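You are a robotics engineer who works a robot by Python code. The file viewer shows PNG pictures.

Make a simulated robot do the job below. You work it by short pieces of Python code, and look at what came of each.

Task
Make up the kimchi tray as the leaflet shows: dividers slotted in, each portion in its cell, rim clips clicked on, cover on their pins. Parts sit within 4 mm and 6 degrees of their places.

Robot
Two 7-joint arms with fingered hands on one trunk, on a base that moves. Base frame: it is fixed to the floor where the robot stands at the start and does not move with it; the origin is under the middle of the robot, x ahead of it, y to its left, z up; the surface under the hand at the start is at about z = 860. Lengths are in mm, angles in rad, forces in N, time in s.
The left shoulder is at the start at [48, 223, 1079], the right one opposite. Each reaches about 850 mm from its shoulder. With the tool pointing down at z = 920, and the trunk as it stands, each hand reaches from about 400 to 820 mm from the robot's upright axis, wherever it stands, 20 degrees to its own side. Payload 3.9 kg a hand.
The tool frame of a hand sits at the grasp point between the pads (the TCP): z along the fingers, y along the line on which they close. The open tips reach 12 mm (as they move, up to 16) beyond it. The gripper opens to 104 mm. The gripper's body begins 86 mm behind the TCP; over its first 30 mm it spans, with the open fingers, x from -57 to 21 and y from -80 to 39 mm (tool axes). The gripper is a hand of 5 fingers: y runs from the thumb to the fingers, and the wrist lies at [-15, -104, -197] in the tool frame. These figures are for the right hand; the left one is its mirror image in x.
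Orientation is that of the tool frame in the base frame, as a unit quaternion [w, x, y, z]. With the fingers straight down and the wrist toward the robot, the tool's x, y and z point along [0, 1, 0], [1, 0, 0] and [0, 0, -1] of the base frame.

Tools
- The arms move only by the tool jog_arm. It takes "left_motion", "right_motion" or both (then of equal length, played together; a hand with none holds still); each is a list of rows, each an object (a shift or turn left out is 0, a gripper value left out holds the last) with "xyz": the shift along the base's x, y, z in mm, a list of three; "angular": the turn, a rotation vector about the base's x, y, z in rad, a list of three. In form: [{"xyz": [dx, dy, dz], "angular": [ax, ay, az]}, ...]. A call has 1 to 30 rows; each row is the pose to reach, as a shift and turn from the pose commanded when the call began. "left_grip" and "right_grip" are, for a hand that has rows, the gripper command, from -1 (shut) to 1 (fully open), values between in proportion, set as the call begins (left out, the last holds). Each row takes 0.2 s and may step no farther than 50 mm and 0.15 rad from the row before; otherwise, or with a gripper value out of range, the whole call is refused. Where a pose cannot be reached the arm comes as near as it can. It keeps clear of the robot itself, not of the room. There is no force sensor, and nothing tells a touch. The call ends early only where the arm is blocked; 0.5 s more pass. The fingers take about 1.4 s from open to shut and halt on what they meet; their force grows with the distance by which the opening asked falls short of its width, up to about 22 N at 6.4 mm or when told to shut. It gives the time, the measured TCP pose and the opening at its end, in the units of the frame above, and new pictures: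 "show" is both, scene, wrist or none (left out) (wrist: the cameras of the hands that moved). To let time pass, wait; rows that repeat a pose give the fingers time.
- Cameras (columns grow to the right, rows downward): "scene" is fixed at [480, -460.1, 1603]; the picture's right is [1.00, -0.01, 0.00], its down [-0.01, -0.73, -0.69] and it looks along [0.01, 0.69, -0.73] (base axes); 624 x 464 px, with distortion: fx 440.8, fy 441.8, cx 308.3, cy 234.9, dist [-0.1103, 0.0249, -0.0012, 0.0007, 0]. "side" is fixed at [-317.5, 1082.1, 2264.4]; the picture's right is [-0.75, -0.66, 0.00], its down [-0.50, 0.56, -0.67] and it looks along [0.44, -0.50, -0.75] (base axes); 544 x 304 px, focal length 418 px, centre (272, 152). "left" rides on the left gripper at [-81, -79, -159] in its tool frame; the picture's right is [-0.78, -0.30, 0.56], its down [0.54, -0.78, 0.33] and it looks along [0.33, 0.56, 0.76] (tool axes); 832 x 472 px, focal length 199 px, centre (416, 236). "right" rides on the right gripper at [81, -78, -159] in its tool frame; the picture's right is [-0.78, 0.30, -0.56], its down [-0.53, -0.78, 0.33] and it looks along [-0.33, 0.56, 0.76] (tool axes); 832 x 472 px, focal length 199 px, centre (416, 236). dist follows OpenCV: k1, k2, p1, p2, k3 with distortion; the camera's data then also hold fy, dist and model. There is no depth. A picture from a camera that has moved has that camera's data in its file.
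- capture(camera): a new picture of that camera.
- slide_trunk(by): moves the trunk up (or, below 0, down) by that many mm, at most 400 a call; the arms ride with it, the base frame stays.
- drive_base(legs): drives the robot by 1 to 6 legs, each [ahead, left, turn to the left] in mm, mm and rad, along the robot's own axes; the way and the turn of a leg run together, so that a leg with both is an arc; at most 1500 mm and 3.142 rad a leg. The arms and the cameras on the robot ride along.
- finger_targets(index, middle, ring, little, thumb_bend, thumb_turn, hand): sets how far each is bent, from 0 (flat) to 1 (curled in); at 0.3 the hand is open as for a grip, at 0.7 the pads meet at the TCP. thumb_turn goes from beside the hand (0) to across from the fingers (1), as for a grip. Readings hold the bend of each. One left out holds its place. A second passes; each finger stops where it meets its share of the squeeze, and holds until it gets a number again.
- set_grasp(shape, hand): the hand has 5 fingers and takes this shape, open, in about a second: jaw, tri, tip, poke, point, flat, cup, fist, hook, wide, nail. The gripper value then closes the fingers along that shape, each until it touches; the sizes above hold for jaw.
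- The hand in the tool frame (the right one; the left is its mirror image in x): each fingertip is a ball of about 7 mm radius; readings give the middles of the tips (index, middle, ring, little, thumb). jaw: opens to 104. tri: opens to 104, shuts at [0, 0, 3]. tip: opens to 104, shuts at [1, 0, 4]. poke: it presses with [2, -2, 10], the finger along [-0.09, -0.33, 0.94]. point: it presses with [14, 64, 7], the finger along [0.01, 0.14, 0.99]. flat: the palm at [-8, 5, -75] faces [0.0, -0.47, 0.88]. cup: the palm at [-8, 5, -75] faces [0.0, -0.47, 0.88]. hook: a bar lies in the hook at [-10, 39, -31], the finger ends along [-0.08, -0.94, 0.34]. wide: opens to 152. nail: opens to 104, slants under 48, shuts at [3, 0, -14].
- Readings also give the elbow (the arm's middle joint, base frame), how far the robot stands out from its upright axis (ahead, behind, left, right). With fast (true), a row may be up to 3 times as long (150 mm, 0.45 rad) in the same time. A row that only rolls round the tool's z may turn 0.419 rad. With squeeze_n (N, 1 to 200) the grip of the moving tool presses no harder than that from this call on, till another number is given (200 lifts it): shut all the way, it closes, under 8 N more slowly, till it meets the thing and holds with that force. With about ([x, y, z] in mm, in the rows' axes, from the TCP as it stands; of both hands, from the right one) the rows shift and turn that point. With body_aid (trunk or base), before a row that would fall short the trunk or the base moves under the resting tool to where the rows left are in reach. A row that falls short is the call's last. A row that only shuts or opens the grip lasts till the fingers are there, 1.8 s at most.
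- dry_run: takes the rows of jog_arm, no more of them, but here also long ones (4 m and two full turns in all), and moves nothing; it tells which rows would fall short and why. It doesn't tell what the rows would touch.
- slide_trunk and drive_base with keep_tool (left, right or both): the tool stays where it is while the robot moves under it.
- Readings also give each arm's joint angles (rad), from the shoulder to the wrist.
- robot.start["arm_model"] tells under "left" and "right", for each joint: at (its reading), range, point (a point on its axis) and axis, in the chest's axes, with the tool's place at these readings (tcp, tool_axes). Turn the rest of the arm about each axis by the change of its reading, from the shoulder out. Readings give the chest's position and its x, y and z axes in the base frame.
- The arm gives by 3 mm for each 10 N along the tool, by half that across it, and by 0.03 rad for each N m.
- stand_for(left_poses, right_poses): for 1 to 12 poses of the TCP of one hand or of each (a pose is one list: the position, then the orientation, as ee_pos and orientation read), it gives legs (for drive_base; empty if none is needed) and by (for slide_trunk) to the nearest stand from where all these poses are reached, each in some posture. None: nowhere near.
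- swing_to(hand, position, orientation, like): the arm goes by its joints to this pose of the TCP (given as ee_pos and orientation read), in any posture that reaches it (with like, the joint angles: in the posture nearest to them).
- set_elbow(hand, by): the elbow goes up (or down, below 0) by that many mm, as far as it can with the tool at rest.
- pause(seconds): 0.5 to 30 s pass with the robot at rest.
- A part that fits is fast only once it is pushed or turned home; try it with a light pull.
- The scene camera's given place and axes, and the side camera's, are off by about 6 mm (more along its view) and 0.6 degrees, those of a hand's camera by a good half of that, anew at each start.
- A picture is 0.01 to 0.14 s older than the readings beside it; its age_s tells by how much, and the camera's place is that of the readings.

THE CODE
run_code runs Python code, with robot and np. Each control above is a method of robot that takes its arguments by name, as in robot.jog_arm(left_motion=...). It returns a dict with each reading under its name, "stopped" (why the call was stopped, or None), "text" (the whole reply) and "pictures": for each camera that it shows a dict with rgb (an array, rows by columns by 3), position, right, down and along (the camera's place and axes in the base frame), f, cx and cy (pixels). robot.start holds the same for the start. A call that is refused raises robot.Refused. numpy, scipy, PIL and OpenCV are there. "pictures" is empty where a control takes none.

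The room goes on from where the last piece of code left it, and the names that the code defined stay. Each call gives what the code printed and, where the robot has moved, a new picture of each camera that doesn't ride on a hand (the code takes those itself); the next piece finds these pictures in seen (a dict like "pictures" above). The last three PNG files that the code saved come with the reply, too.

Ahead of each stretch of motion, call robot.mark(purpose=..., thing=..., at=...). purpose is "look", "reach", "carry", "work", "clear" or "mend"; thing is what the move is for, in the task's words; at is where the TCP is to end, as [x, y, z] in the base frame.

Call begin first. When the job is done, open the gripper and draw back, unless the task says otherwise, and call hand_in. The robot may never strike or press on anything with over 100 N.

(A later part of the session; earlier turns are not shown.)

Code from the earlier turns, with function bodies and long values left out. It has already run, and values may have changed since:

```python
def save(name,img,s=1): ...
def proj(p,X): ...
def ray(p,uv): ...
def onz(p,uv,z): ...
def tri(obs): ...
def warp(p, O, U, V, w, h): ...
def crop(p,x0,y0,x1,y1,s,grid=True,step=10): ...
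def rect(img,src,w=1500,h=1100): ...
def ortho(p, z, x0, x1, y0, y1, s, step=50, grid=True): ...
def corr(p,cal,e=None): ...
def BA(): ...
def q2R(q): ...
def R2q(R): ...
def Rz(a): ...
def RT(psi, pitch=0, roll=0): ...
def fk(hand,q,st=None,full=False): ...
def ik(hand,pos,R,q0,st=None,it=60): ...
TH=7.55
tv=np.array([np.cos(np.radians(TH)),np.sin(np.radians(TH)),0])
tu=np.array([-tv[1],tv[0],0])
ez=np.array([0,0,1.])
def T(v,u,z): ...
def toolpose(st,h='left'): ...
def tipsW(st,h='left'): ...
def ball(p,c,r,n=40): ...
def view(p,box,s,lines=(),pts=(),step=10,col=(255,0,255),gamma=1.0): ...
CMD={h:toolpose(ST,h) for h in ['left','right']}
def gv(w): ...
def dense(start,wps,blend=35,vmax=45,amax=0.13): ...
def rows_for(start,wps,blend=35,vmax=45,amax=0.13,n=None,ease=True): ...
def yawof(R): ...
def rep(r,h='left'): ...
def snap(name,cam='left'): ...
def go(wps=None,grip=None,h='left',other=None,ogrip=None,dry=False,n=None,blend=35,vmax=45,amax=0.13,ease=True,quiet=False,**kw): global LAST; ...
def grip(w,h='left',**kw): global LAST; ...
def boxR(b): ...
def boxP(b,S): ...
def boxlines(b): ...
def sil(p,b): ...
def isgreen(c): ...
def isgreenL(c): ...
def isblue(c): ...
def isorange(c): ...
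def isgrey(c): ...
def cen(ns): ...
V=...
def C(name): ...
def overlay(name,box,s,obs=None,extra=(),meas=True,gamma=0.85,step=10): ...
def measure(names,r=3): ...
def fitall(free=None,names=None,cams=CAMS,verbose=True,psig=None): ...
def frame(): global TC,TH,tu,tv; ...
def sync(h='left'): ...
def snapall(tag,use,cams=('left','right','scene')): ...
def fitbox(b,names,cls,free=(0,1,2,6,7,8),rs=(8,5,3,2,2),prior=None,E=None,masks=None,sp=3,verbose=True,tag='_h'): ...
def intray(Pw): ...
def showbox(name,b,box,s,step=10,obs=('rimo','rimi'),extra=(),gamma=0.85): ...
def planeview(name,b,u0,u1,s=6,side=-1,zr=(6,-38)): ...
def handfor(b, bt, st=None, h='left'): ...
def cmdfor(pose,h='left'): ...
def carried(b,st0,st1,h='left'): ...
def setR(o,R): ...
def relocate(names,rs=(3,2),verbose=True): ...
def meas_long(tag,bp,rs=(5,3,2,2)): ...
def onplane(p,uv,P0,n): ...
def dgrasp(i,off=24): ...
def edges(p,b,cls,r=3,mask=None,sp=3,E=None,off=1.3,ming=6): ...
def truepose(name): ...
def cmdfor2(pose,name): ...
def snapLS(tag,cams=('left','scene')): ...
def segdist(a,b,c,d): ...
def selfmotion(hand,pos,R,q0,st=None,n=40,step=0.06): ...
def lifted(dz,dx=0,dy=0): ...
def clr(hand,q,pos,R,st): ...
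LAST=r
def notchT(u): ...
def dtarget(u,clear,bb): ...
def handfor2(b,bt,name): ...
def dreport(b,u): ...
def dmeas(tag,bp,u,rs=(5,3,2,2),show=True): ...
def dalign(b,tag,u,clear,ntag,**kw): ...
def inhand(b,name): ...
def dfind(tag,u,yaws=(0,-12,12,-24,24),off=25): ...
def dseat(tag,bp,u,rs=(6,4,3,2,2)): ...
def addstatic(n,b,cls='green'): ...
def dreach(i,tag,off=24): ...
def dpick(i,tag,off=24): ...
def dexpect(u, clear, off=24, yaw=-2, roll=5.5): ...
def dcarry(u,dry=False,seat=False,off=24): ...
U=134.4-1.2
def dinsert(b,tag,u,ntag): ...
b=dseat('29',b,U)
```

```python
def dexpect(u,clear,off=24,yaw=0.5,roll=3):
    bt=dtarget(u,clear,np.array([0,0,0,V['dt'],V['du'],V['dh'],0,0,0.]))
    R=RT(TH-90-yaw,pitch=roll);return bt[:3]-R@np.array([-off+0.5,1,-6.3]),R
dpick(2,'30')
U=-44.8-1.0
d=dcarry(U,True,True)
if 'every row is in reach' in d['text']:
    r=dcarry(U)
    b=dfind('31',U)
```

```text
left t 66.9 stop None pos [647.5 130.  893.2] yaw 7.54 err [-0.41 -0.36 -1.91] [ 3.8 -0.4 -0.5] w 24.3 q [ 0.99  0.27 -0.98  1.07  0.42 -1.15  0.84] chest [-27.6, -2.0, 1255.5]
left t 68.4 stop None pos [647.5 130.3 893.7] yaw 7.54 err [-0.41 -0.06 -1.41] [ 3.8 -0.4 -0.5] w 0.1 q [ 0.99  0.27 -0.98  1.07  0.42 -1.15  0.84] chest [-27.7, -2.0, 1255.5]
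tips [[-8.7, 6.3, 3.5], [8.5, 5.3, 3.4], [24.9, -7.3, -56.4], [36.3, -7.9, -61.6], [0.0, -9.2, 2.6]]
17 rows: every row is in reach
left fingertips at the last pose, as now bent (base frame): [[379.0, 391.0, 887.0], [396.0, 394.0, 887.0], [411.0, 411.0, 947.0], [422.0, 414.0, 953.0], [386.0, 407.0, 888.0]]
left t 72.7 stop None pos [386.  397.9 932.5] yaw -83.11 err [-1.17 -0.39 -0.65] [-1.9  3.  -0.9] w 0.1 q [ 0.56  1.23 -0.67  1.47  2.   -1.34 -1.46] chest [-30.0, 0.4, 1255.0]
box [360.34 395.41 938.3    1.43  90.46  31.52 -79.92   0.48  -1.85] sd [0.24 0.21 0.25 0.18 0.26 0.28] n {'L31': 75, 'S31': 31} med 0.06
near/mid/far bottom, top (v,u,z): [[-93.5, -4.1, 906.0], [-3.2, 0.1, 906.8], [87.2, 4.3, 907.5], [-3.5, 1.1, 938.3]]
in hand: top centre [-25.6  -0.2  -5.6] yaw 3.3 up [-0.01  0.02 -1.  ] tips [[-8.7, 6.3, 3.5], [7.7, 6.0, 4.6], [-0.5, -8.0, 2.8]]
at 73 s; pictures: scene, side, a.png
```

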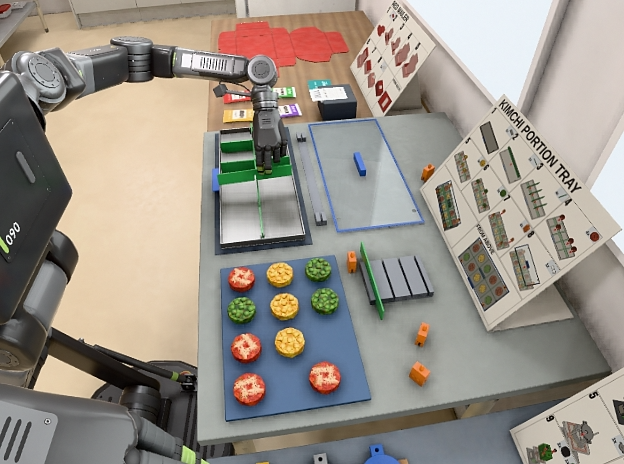

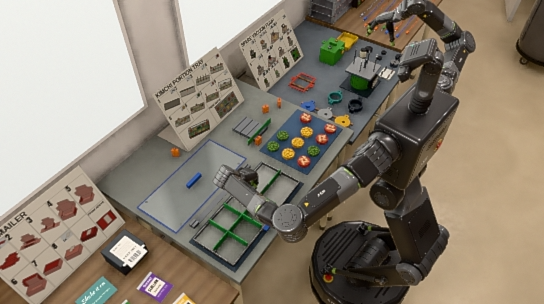

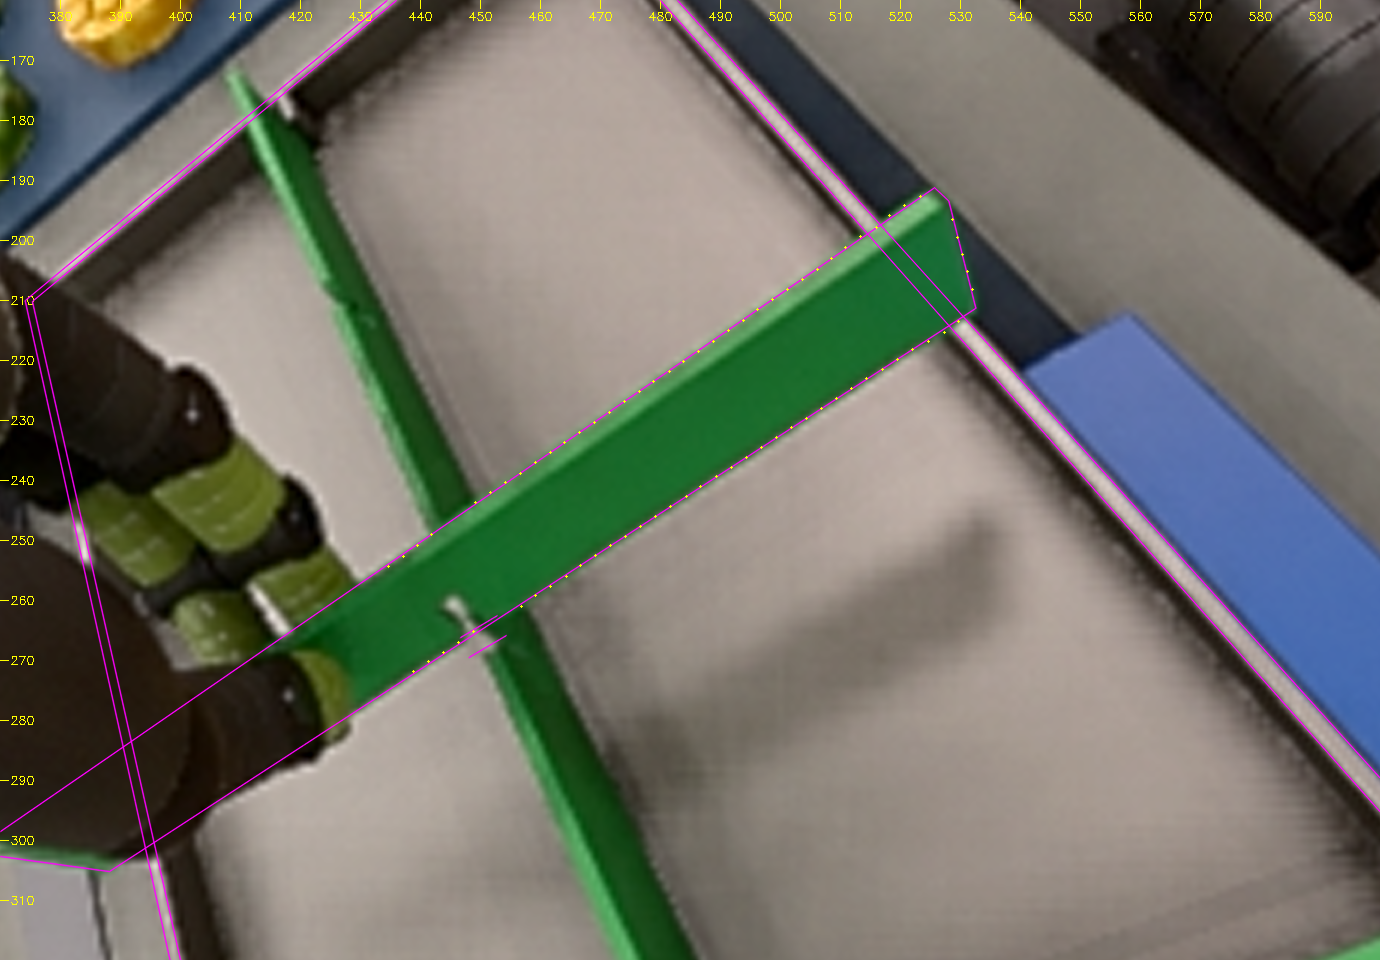

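```python
def doff(b,u):
    e=boxP(b,[0,0,-1])-notchT(u);return e@tv,e@tu
r=go([handfor2(b,dtarget(U,2,b),'L31')],amax=0.04,vmax=5,blend=0)
b=dfind('32',U,yaws=(3,-5,-12,12))
if max(np.abs(doff(b,U)))<1.6 and abs(b[6]-TH+90)<3:
    b=dinsert(b,'32',U,'33')
```

```text
left t 74.0 stop None pos [390.  396.6 926.9] yaw -85.75 err [-0.77 -0.07 -2.17] [-1.  -3.4 -0.8] w 0.1 q [ 0.6   1.2  -0.69  1.45  1.94 -1.39 -1.47] chest [-29.9, 0.4, 1255.0]
box [363.62 393.45 933.43   1.43  90.46  31.52 -79.73   1.22  -1.63] sd [0.24 0.19 0.23 0.17 0.24 0.27] n {'L32': 73, 'S32': 45} med 0.09
near/mid/far bottom, top (v,u,z): [[-90.1, -6.7, 900.0], [0.2, -2.2, 901.9], [90.6, 2.4, 903.9], [-0.5, -1.3, 933.4]]
in hand: top centre [-25.3   1.5  -4.9] yaw 6.1 up [-0.03 -0.   -1.  ] tips [[-9.2, 5.5, 2.9], [8.3, 3.8, 2.8], [-0.5, -8.0, 2.8]]
at 74 s; pictures: scene, side, a.png
```

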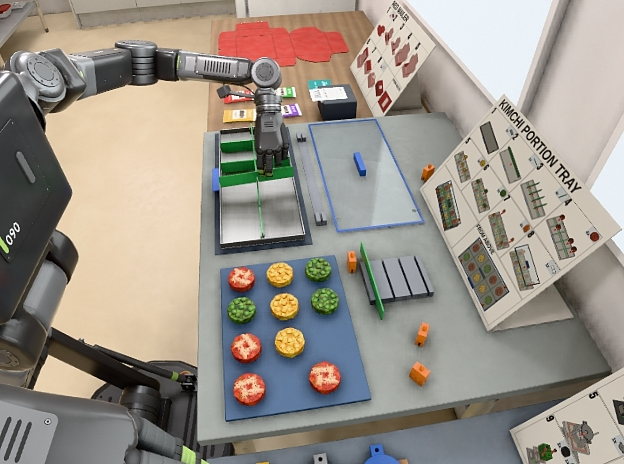

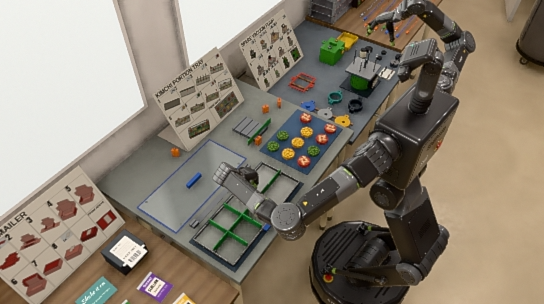

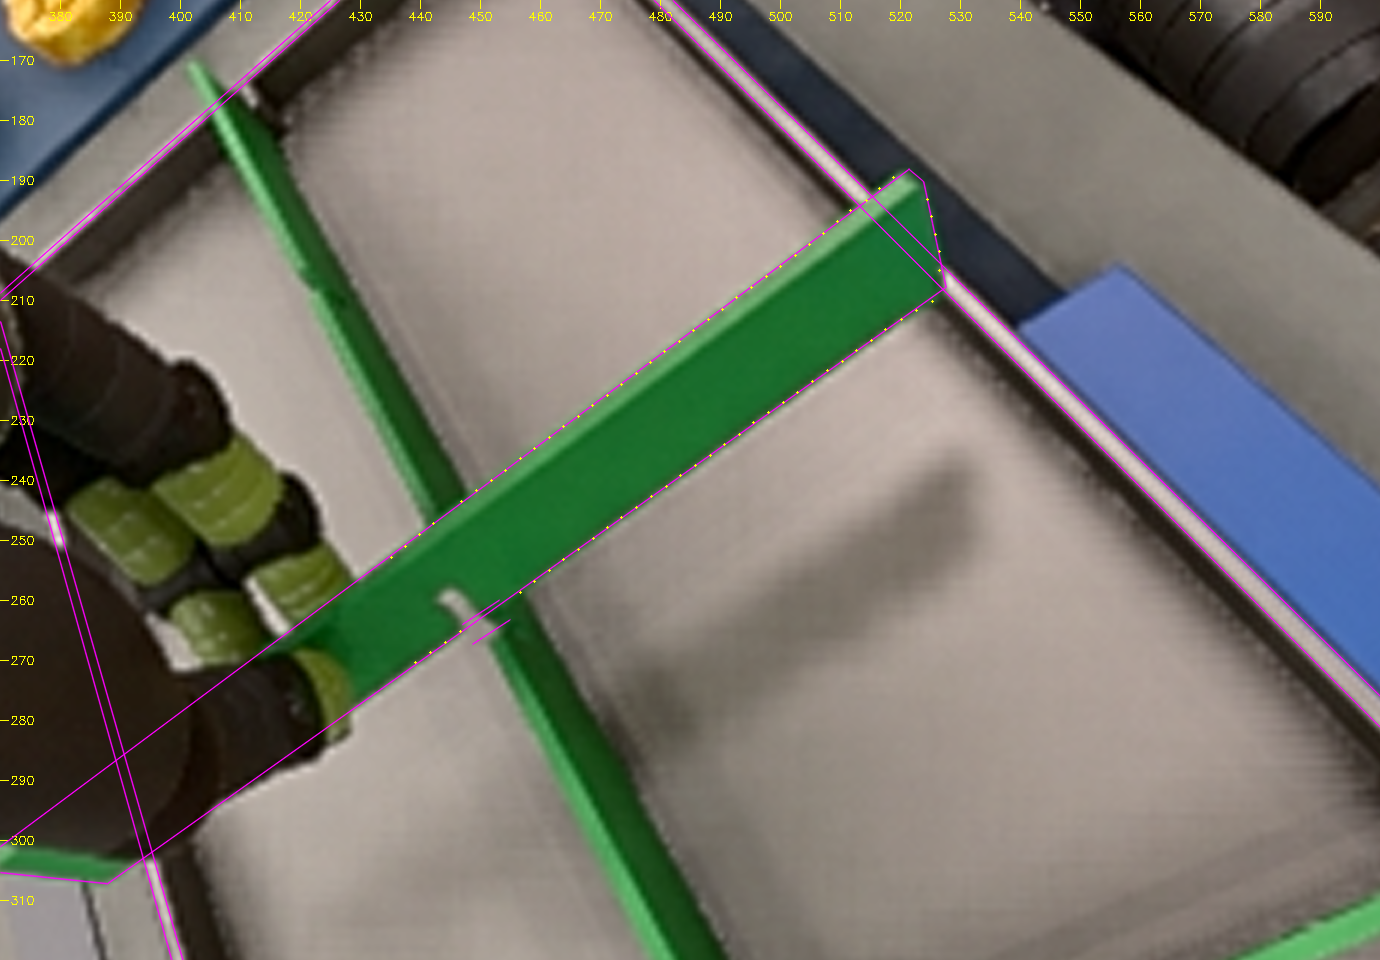

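```python
def dinsert(b,tag,u,ntag):
    robot.mark(purpose='work',thing='cross divider',at=(toolpose(LAST)[0]-ez*33).tolist())
    st0=LAST
    w=[handfor2(b,dtarget(u,1,b),'L'+tag),handfor2(b,dtarget(u,-33,b),'L'+tag)]
    r=go(w,amax=0.025,vmax=6,blend=0)
    return dseat(ntag,carried(b,st0,r),u)
b=dinsert(b,'32',U,'33')
```

```text
left t 76.4 stop None pos [389.7 397.8 894.1] yaw -88.51 err [-1.37  0.9  -0.46] [-1.1  1.6  0.4] w 0.6 q [ 0.61  1.12 -0.72  1.37  1.88 -1.42 -1.53] chest [-30.6, 0.2, 1255.7]
box [364.47 393.42 902.72   1.43  90.46  31.52 -82.43  -0.03   1.81] sd [0.27 0.17 0.21 0.15 0.22 0.26] n {'L33': 71, 'S33': 46} med 0.07
near/mid/far bottom, top (v,u,z): [[-90.1, -0.7, 871.3], [0.3, -0.4, 871.2], [90.8, -0.2, 871.2], [0.4, -1.4, 902.7]]
in hand: top centre [-24.5   2.9  -7.9] yaw 6.2 up [-0.03  0.03 -1.  ] tips [[-9.2, 5.5, 2.9], [9.5, 4.1, 2.8], [-0.5, -8.0, 2.8]]
at 76 s; pictures: scene, side, a.png
```

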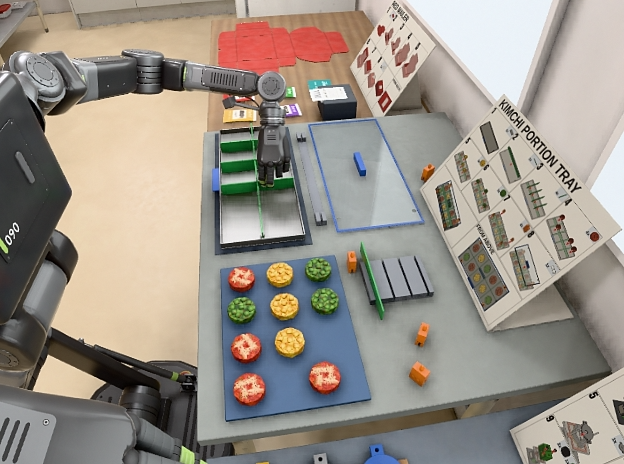

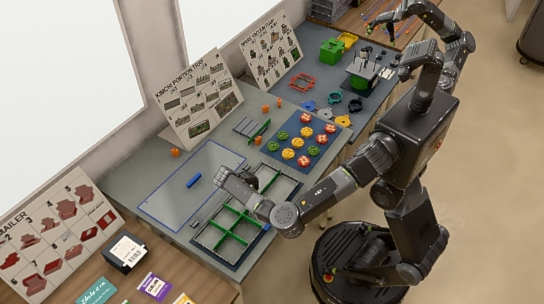

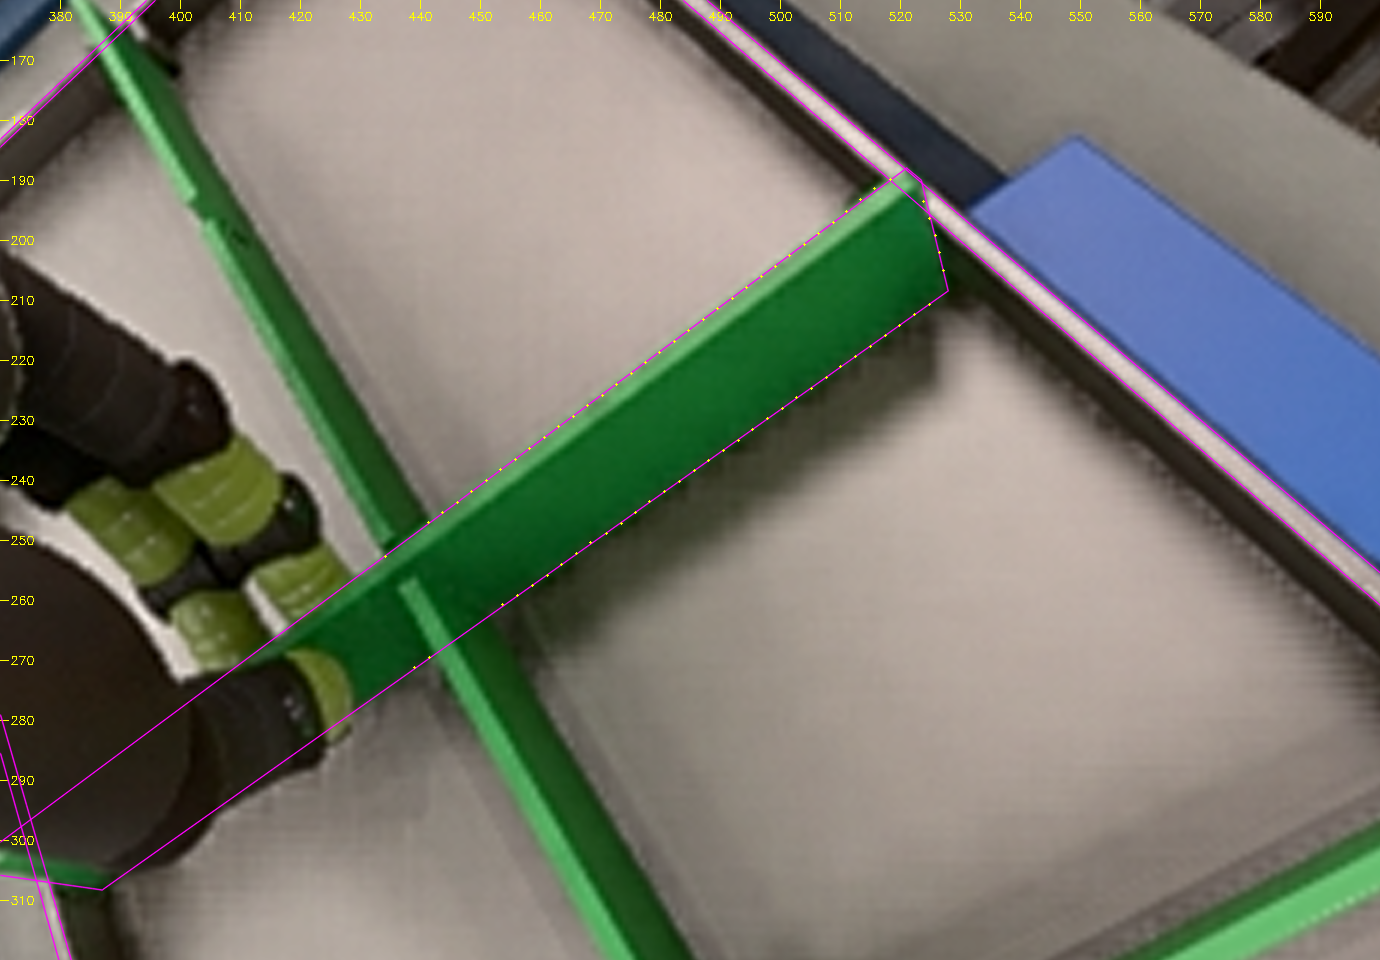

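```python
p0,Rc=CMD['left']
r=go([(p0-ez*2.5,Rc)])
robot.mark(purpose='clear',thing='cross divider',at=(toolpose(LAST)[0]+ez*50).tolist())
r=grip(24)
b=dseat('34',b,U);addstatic('x3',b)
if abs(b[6]-TH+90)<2 and b[2]<902.3: g=dreach(1,'35',off=22)
```

```text
left t 76.9 stop None pos [389.8 397.5 893.6] yaw -88.40 err [-1.27  0.6   1.54] [-1.   1.6  2.4] w 1.4 q [ 0.61  1.12 -0.72  1.37  1.87 -1.42 -1.53] chest [-30.1, -0.5, 1257.9]
left t 78.6 stop None pos [390.6 395.9 892. ] yaw -88.51 err [-0.47 -1.   -0.06] [-1.1  1.6  0.4] w 24.4 q [ 0.61  1.12 -0.72  1.36  1.87 -1.41 -1.53] chest [-29.1, -0.2, 1255.1]
tips [[-9.4, 18.5, 3.7], [7.4, 19.4, 4.1], [24.2, -6.3, -56.4], [37.2, -8.5, -62.1], [-0.4, -19.1, 2.8]]
box [364.22 394.27 902.47   1.43  90.46  31.52 -82.54  -0.01   0.55] sd [0.28 0.18 0.23 0.15 0.24 0.25] n {'L34': 72, 'S34': 40} med 0.07
near/mid/far bottom, top (v,u,z): [[-90.2, -0.3, 871.0], [0.2, -0.3, 870.9], [90.7, -0.2, 870.9], [0.2, -0.6, 902.5]]
in hand: top centre [-25.5  -0.1 -10.2] yaw 6.0 up [-0.04  0.01 -1.  ] tips [[-9.4, 18.5, 3.7], [7.4, 19.4, 4.1], [-0.4, -19.1, 2.8]]
at 79 s; pictures: scene, side, a.png
```

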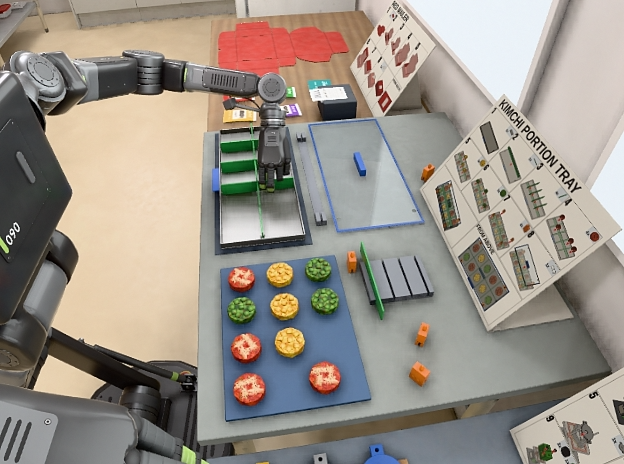

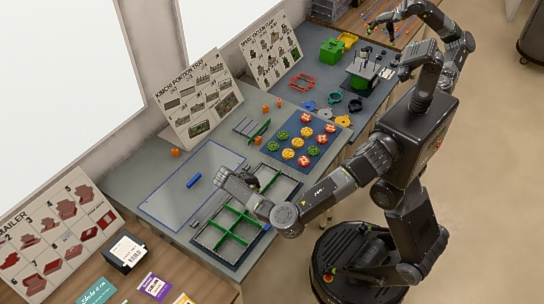

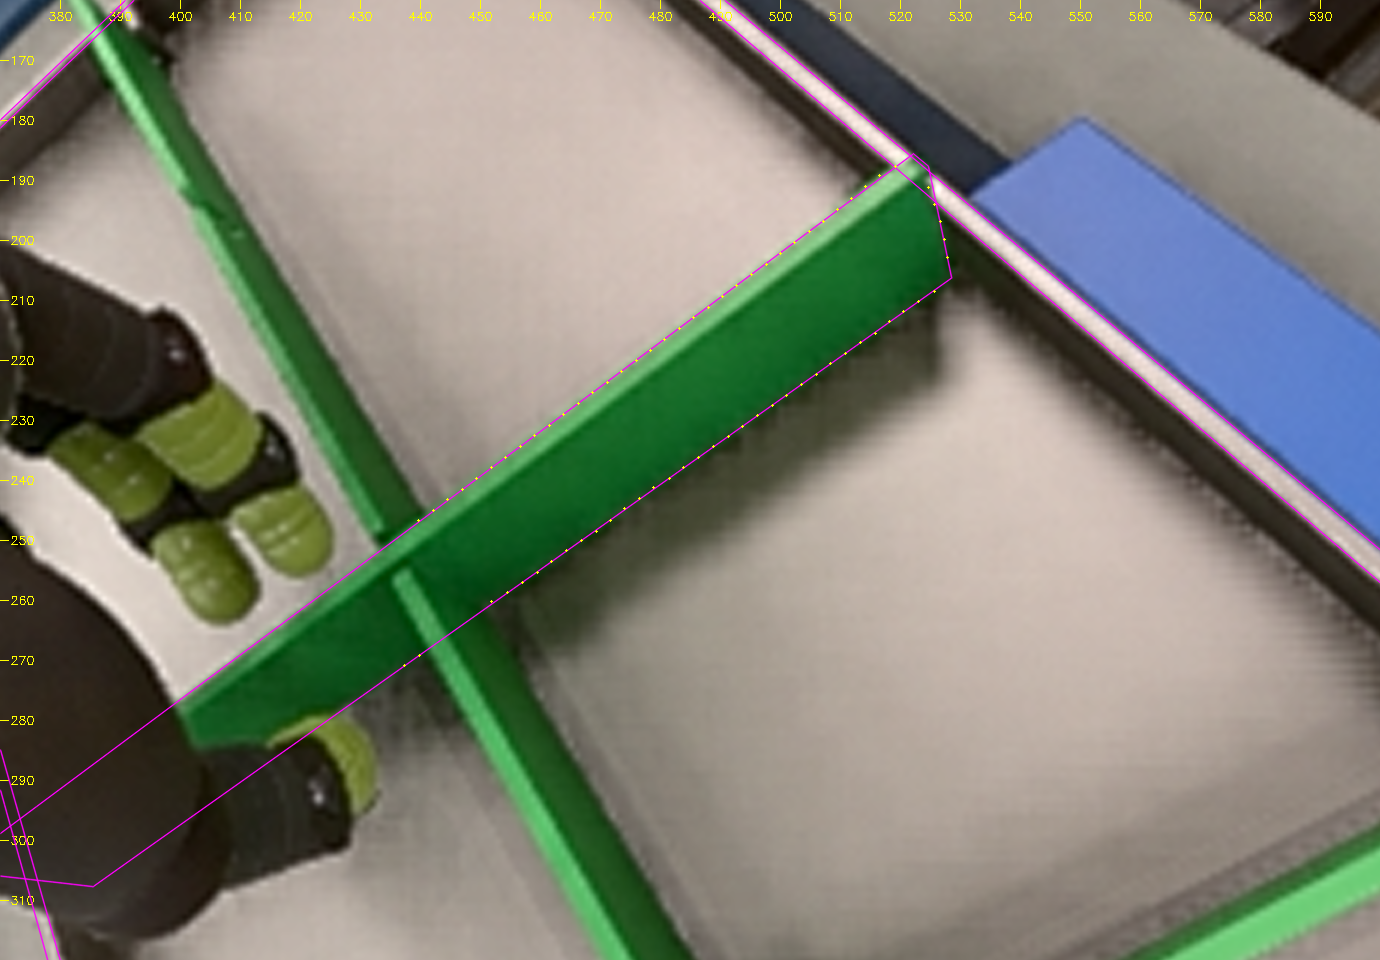

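```python
g=dreach(1,'35',off=22)
```

```text
16 rows: every row is in reach
left fingertips at the last pose, as now bent (base frame): [[631.0, 116.0, 916.0], [629.0, 133.0, 916.0], [601.0, 147.0, 976.0], [599.0, 159.0, 982.0], [592.0, 121.0, 916.0]]
left t 82.8 stop None pos [610.1 122.5 920.8] yaw 7.13 err [-1.12 -0.63  1.25] [ 1.7 -4.1 -3.6] w 24.5 q [ 0.96  0.35 -0.98  1.33  0.42 -1.31  0.91] chest [-27.3, -1.5, 1254.5]

L35 369 med 0.23 [-0.26  0.74  0.2  -0.35 -0.26 -0.2 ]
at 83 s; pictures: scene, side, a.png
```

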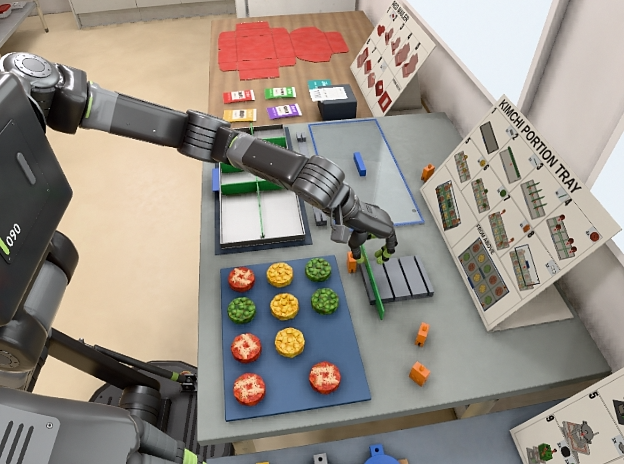

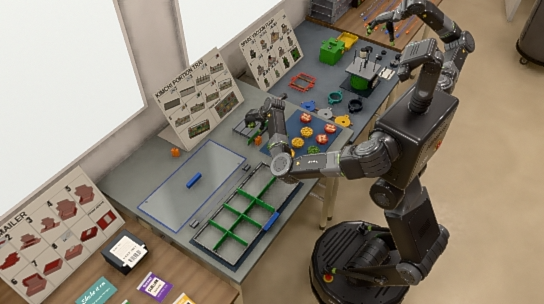

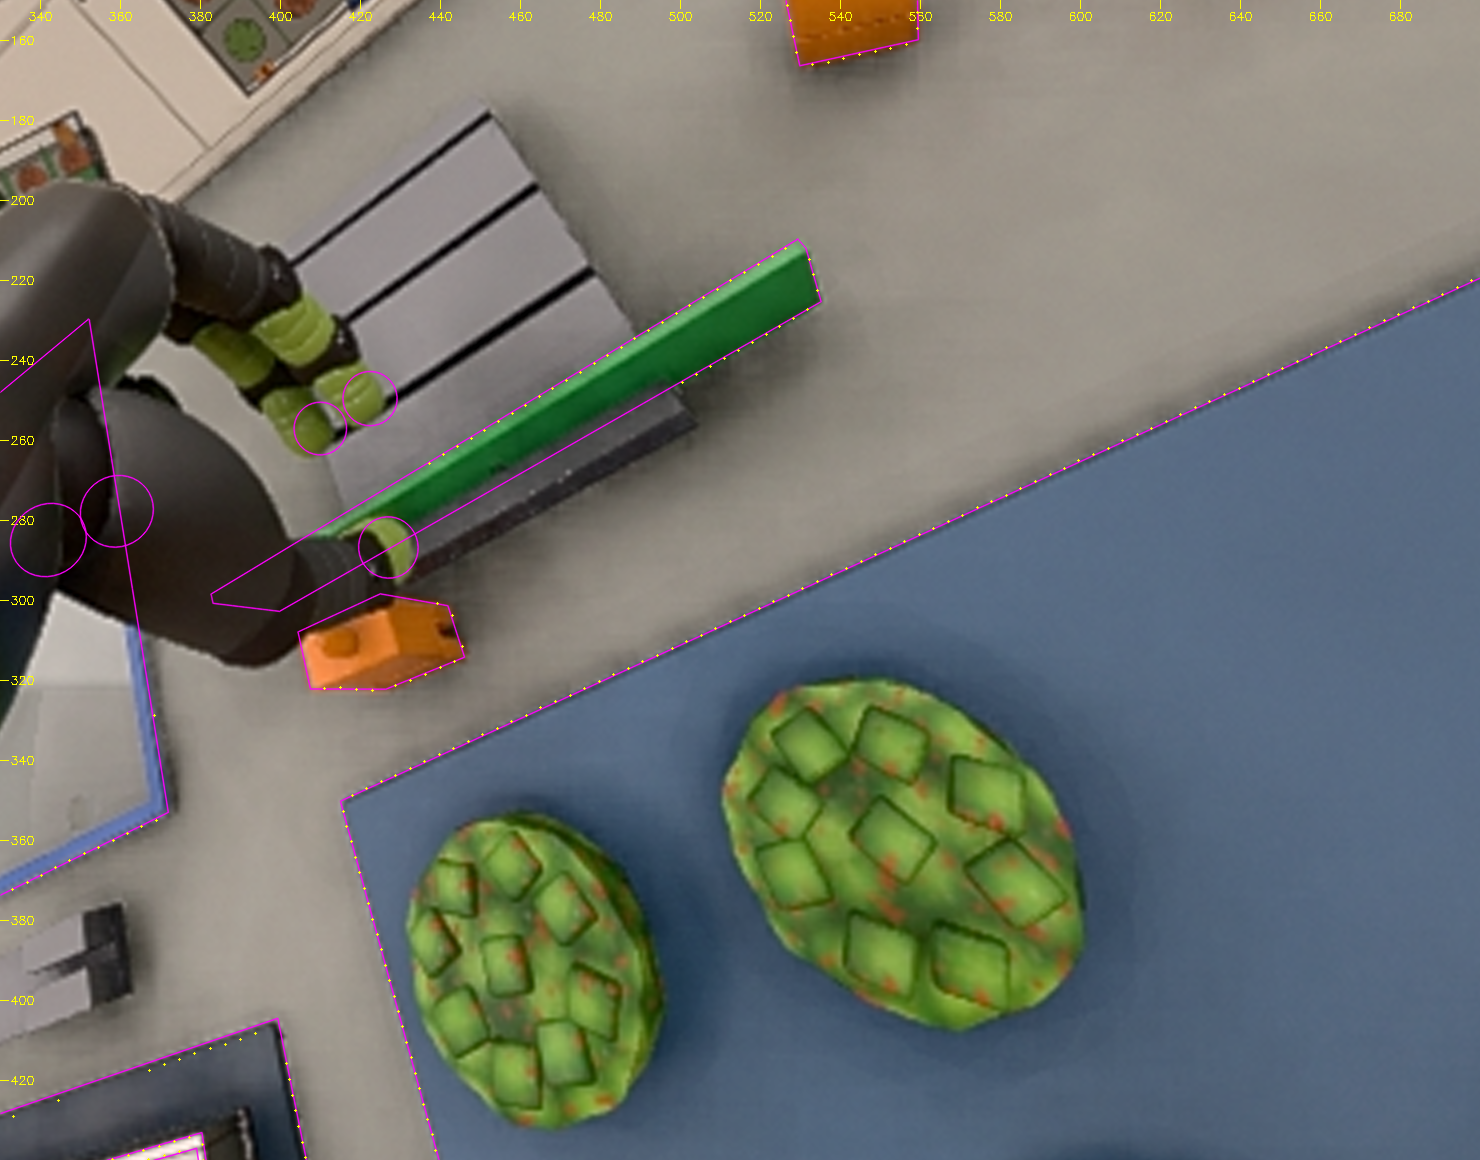

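```python
dpick(1,'35',off=22)
U=-134.4-1.0
d=dcarry(U,True,True,off=22)
if 'every row is in reach' in d['text']:
    r=dcarry(U,off=22)
    b=dfind('36',U,off=23)
```

```text
left t 83.6 stop None pos [611.5 124.  892.3] yaw 7.54 err [-1.04  0.91  0.19] [ 2.7 -2.9 -0.2] w 24.5 q [ 0.93  0.33 -0.99  1.27  0.39 -1.25  0.92] chest [-27.3, -1.5, 1254.5]
left t 85.1 stop None pos [611.5 123.9 892.7] yaw 7.54 err [-1.04  0.81  0.59] [ 4.2 -4.2 -0.2] w 0.0 q [ 0.93  0.33 -0.99  1.27  0.39 -1.25  0.92] chest [-27.3, -1.6, 1254.5]
tips [[-9.1, 6.1, 4.0], [9.0, 5.2, 5.5], [25.2, -7.1, -55.0], [37.2, -8.5, -62.1], [-0.3, -9.8, 2.1]]
17 rows: every row is in reach
left fingertips at the last pose, as now bent (base frame): [[389.0, 302.0, 887.0], [406.0, 305.0, 886.0], [421.0, 322.0, 946.0], [432.0, 325.0, 953.0], [396.0, 319.0, 888.0]]
left t 89.4 stop None pos [398.4 308.4 931.8] yaw -83.01 err [ 1.63 -0.8  -1.35] [-1.7 -0.9  1.2] w 0.0 q [ 0.64  1.15 -0.76  1.66  1.88 -1.22 -1.22] chest [-28.7, 0.3, 1255.7]
box [374.72 304.4  938.95   1.43  90.46  31.52 -76.69   1.24  -0.34] sd [0.22 0.2  0.22 0.17 0.23 0.28] n {'L36': 67, 'S36': 49} med 0.09
near/mid/far bottom, top (v,u,z): [[-90.2, -10.8, 905.5], [-0.3, -1.5, 907.4], [89.7, 7.7, 909.4], [-1.0, -1.4, 939.0]]
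in hand: top centre [-23.1   0.7  -6. ] yaw 6.4 up [-0.02  0.05 -1.  ] tips [[-8.3, 7.0, 3.3], [9.0, 5.2, 5.5], [-0.8, -7.1, 3.5]]
at 89 s; pictures: scene, side, a.png
```

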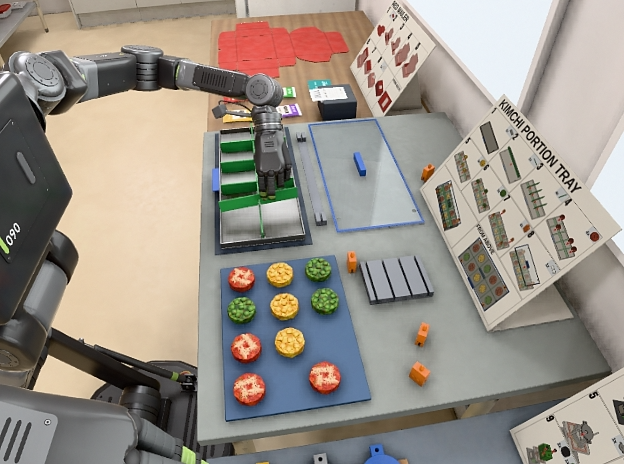

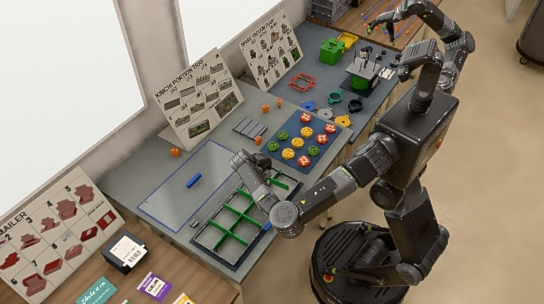

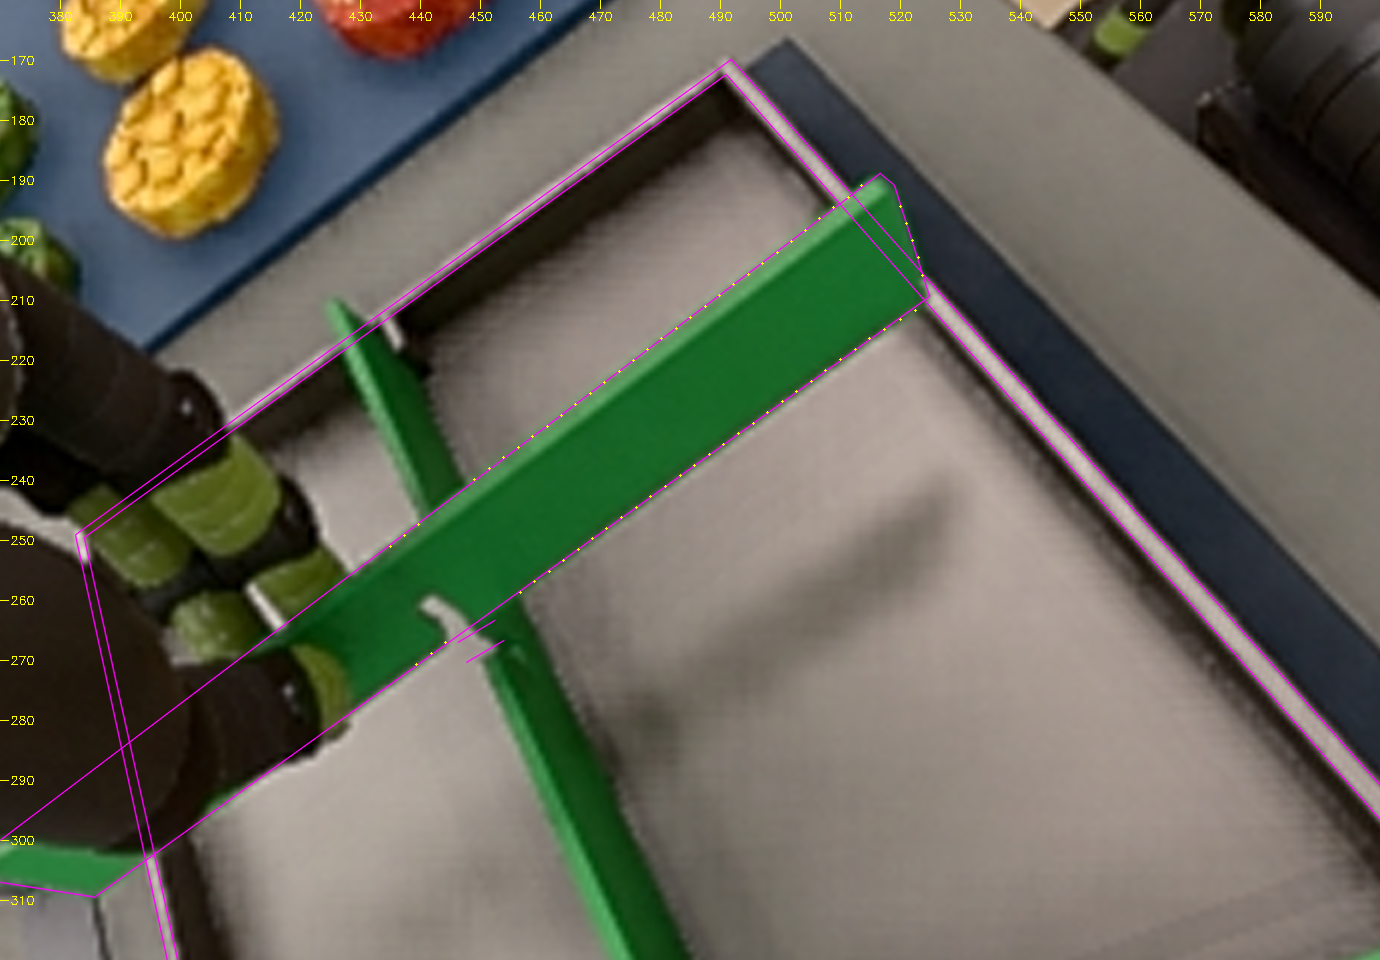

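```python
r=go([handfor2(b,dtarget(U,2.5,b),'L36')],amax=0.04,vmax=5,blend=0)
b=dfind('37',U,yaws=(6,-5,-12,12),off=23)
if max(np.abs(doff(b,U)))<2.3 and abs(b[6]-TH+90)<3.5:
    b=dinsert(b,'37',U,'38')
```

```text
left t 90.5 stop None pos [398.6 308.7 928.6] yaw -89.05 err [ 0.99  0.3  -0.08] [-2.9  0.2 -2.7] w 0.0 q [ 0.68  1.09 -0.78  1.58  1.88 -1.34 -1.3 ] chest [-28.5, 0.3, 1255.7]
box [375.51 305.84 936.08   1.43  90.46  31.52 -83.04  -0.34   0.2 ] sd [0.22 0.18 0.2  0.16 0.21 0.28] n {'L37': 70, 'S37': 51} med 0.10
near/mid/far bottom, top (v,u,z): [[-90.6, 0.8, 905.1], [-0.2, 0.0, 904.6], [90.3, -0.7, 904.0], [-0.0, -0.1, 936.1]]
in hand: top centre [-22.8   3.2  -7. ] yaw 6.0 up [-0.02  0.05 -1.  ] tips [[-8.3, 7.0, 3.3], [9.0, 5.2, 5.5], [-0.8, -7.1, 3.5]]
left t 92.4 stop None pos [396.8 308.3 894. ] yaw -88.49 err [-0.83 -0.37  1.78] [ 0.1 -5.2 -0.6] w 0.0 q [ 0.62  1.07 -0.79  1.55  1.86 -1.27 -1.36] chest [-29.3, -1.0, 1255.4]
box [374.77 304.86 902.52   1.43  90.46  31.52 -82.39  -0.18   3.7 ] sd [0.3  0.19 0.21 0.16 0.22 0.29] n {'L38': 67, 'S38': 46} med 0.09
near/mid/far bottom, top (v,u,z): [[-91.4, 0.8, 871.3], [-1.0, 1.1, 871.1], [89.5, 1.3, 870.8], [-0.9, -1.0, 902.5]]
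in hand: top centre [-21.6   3.6  -7.9] yaw 6.1 up [-0.    0.12 -0.99] tips [[-8.3, 7.0, 3.3], [8.6, 4.9, 4.0], [-0.8, -7.1, 3.5]]
at 92 s; pictures: scene, side, a.png
```

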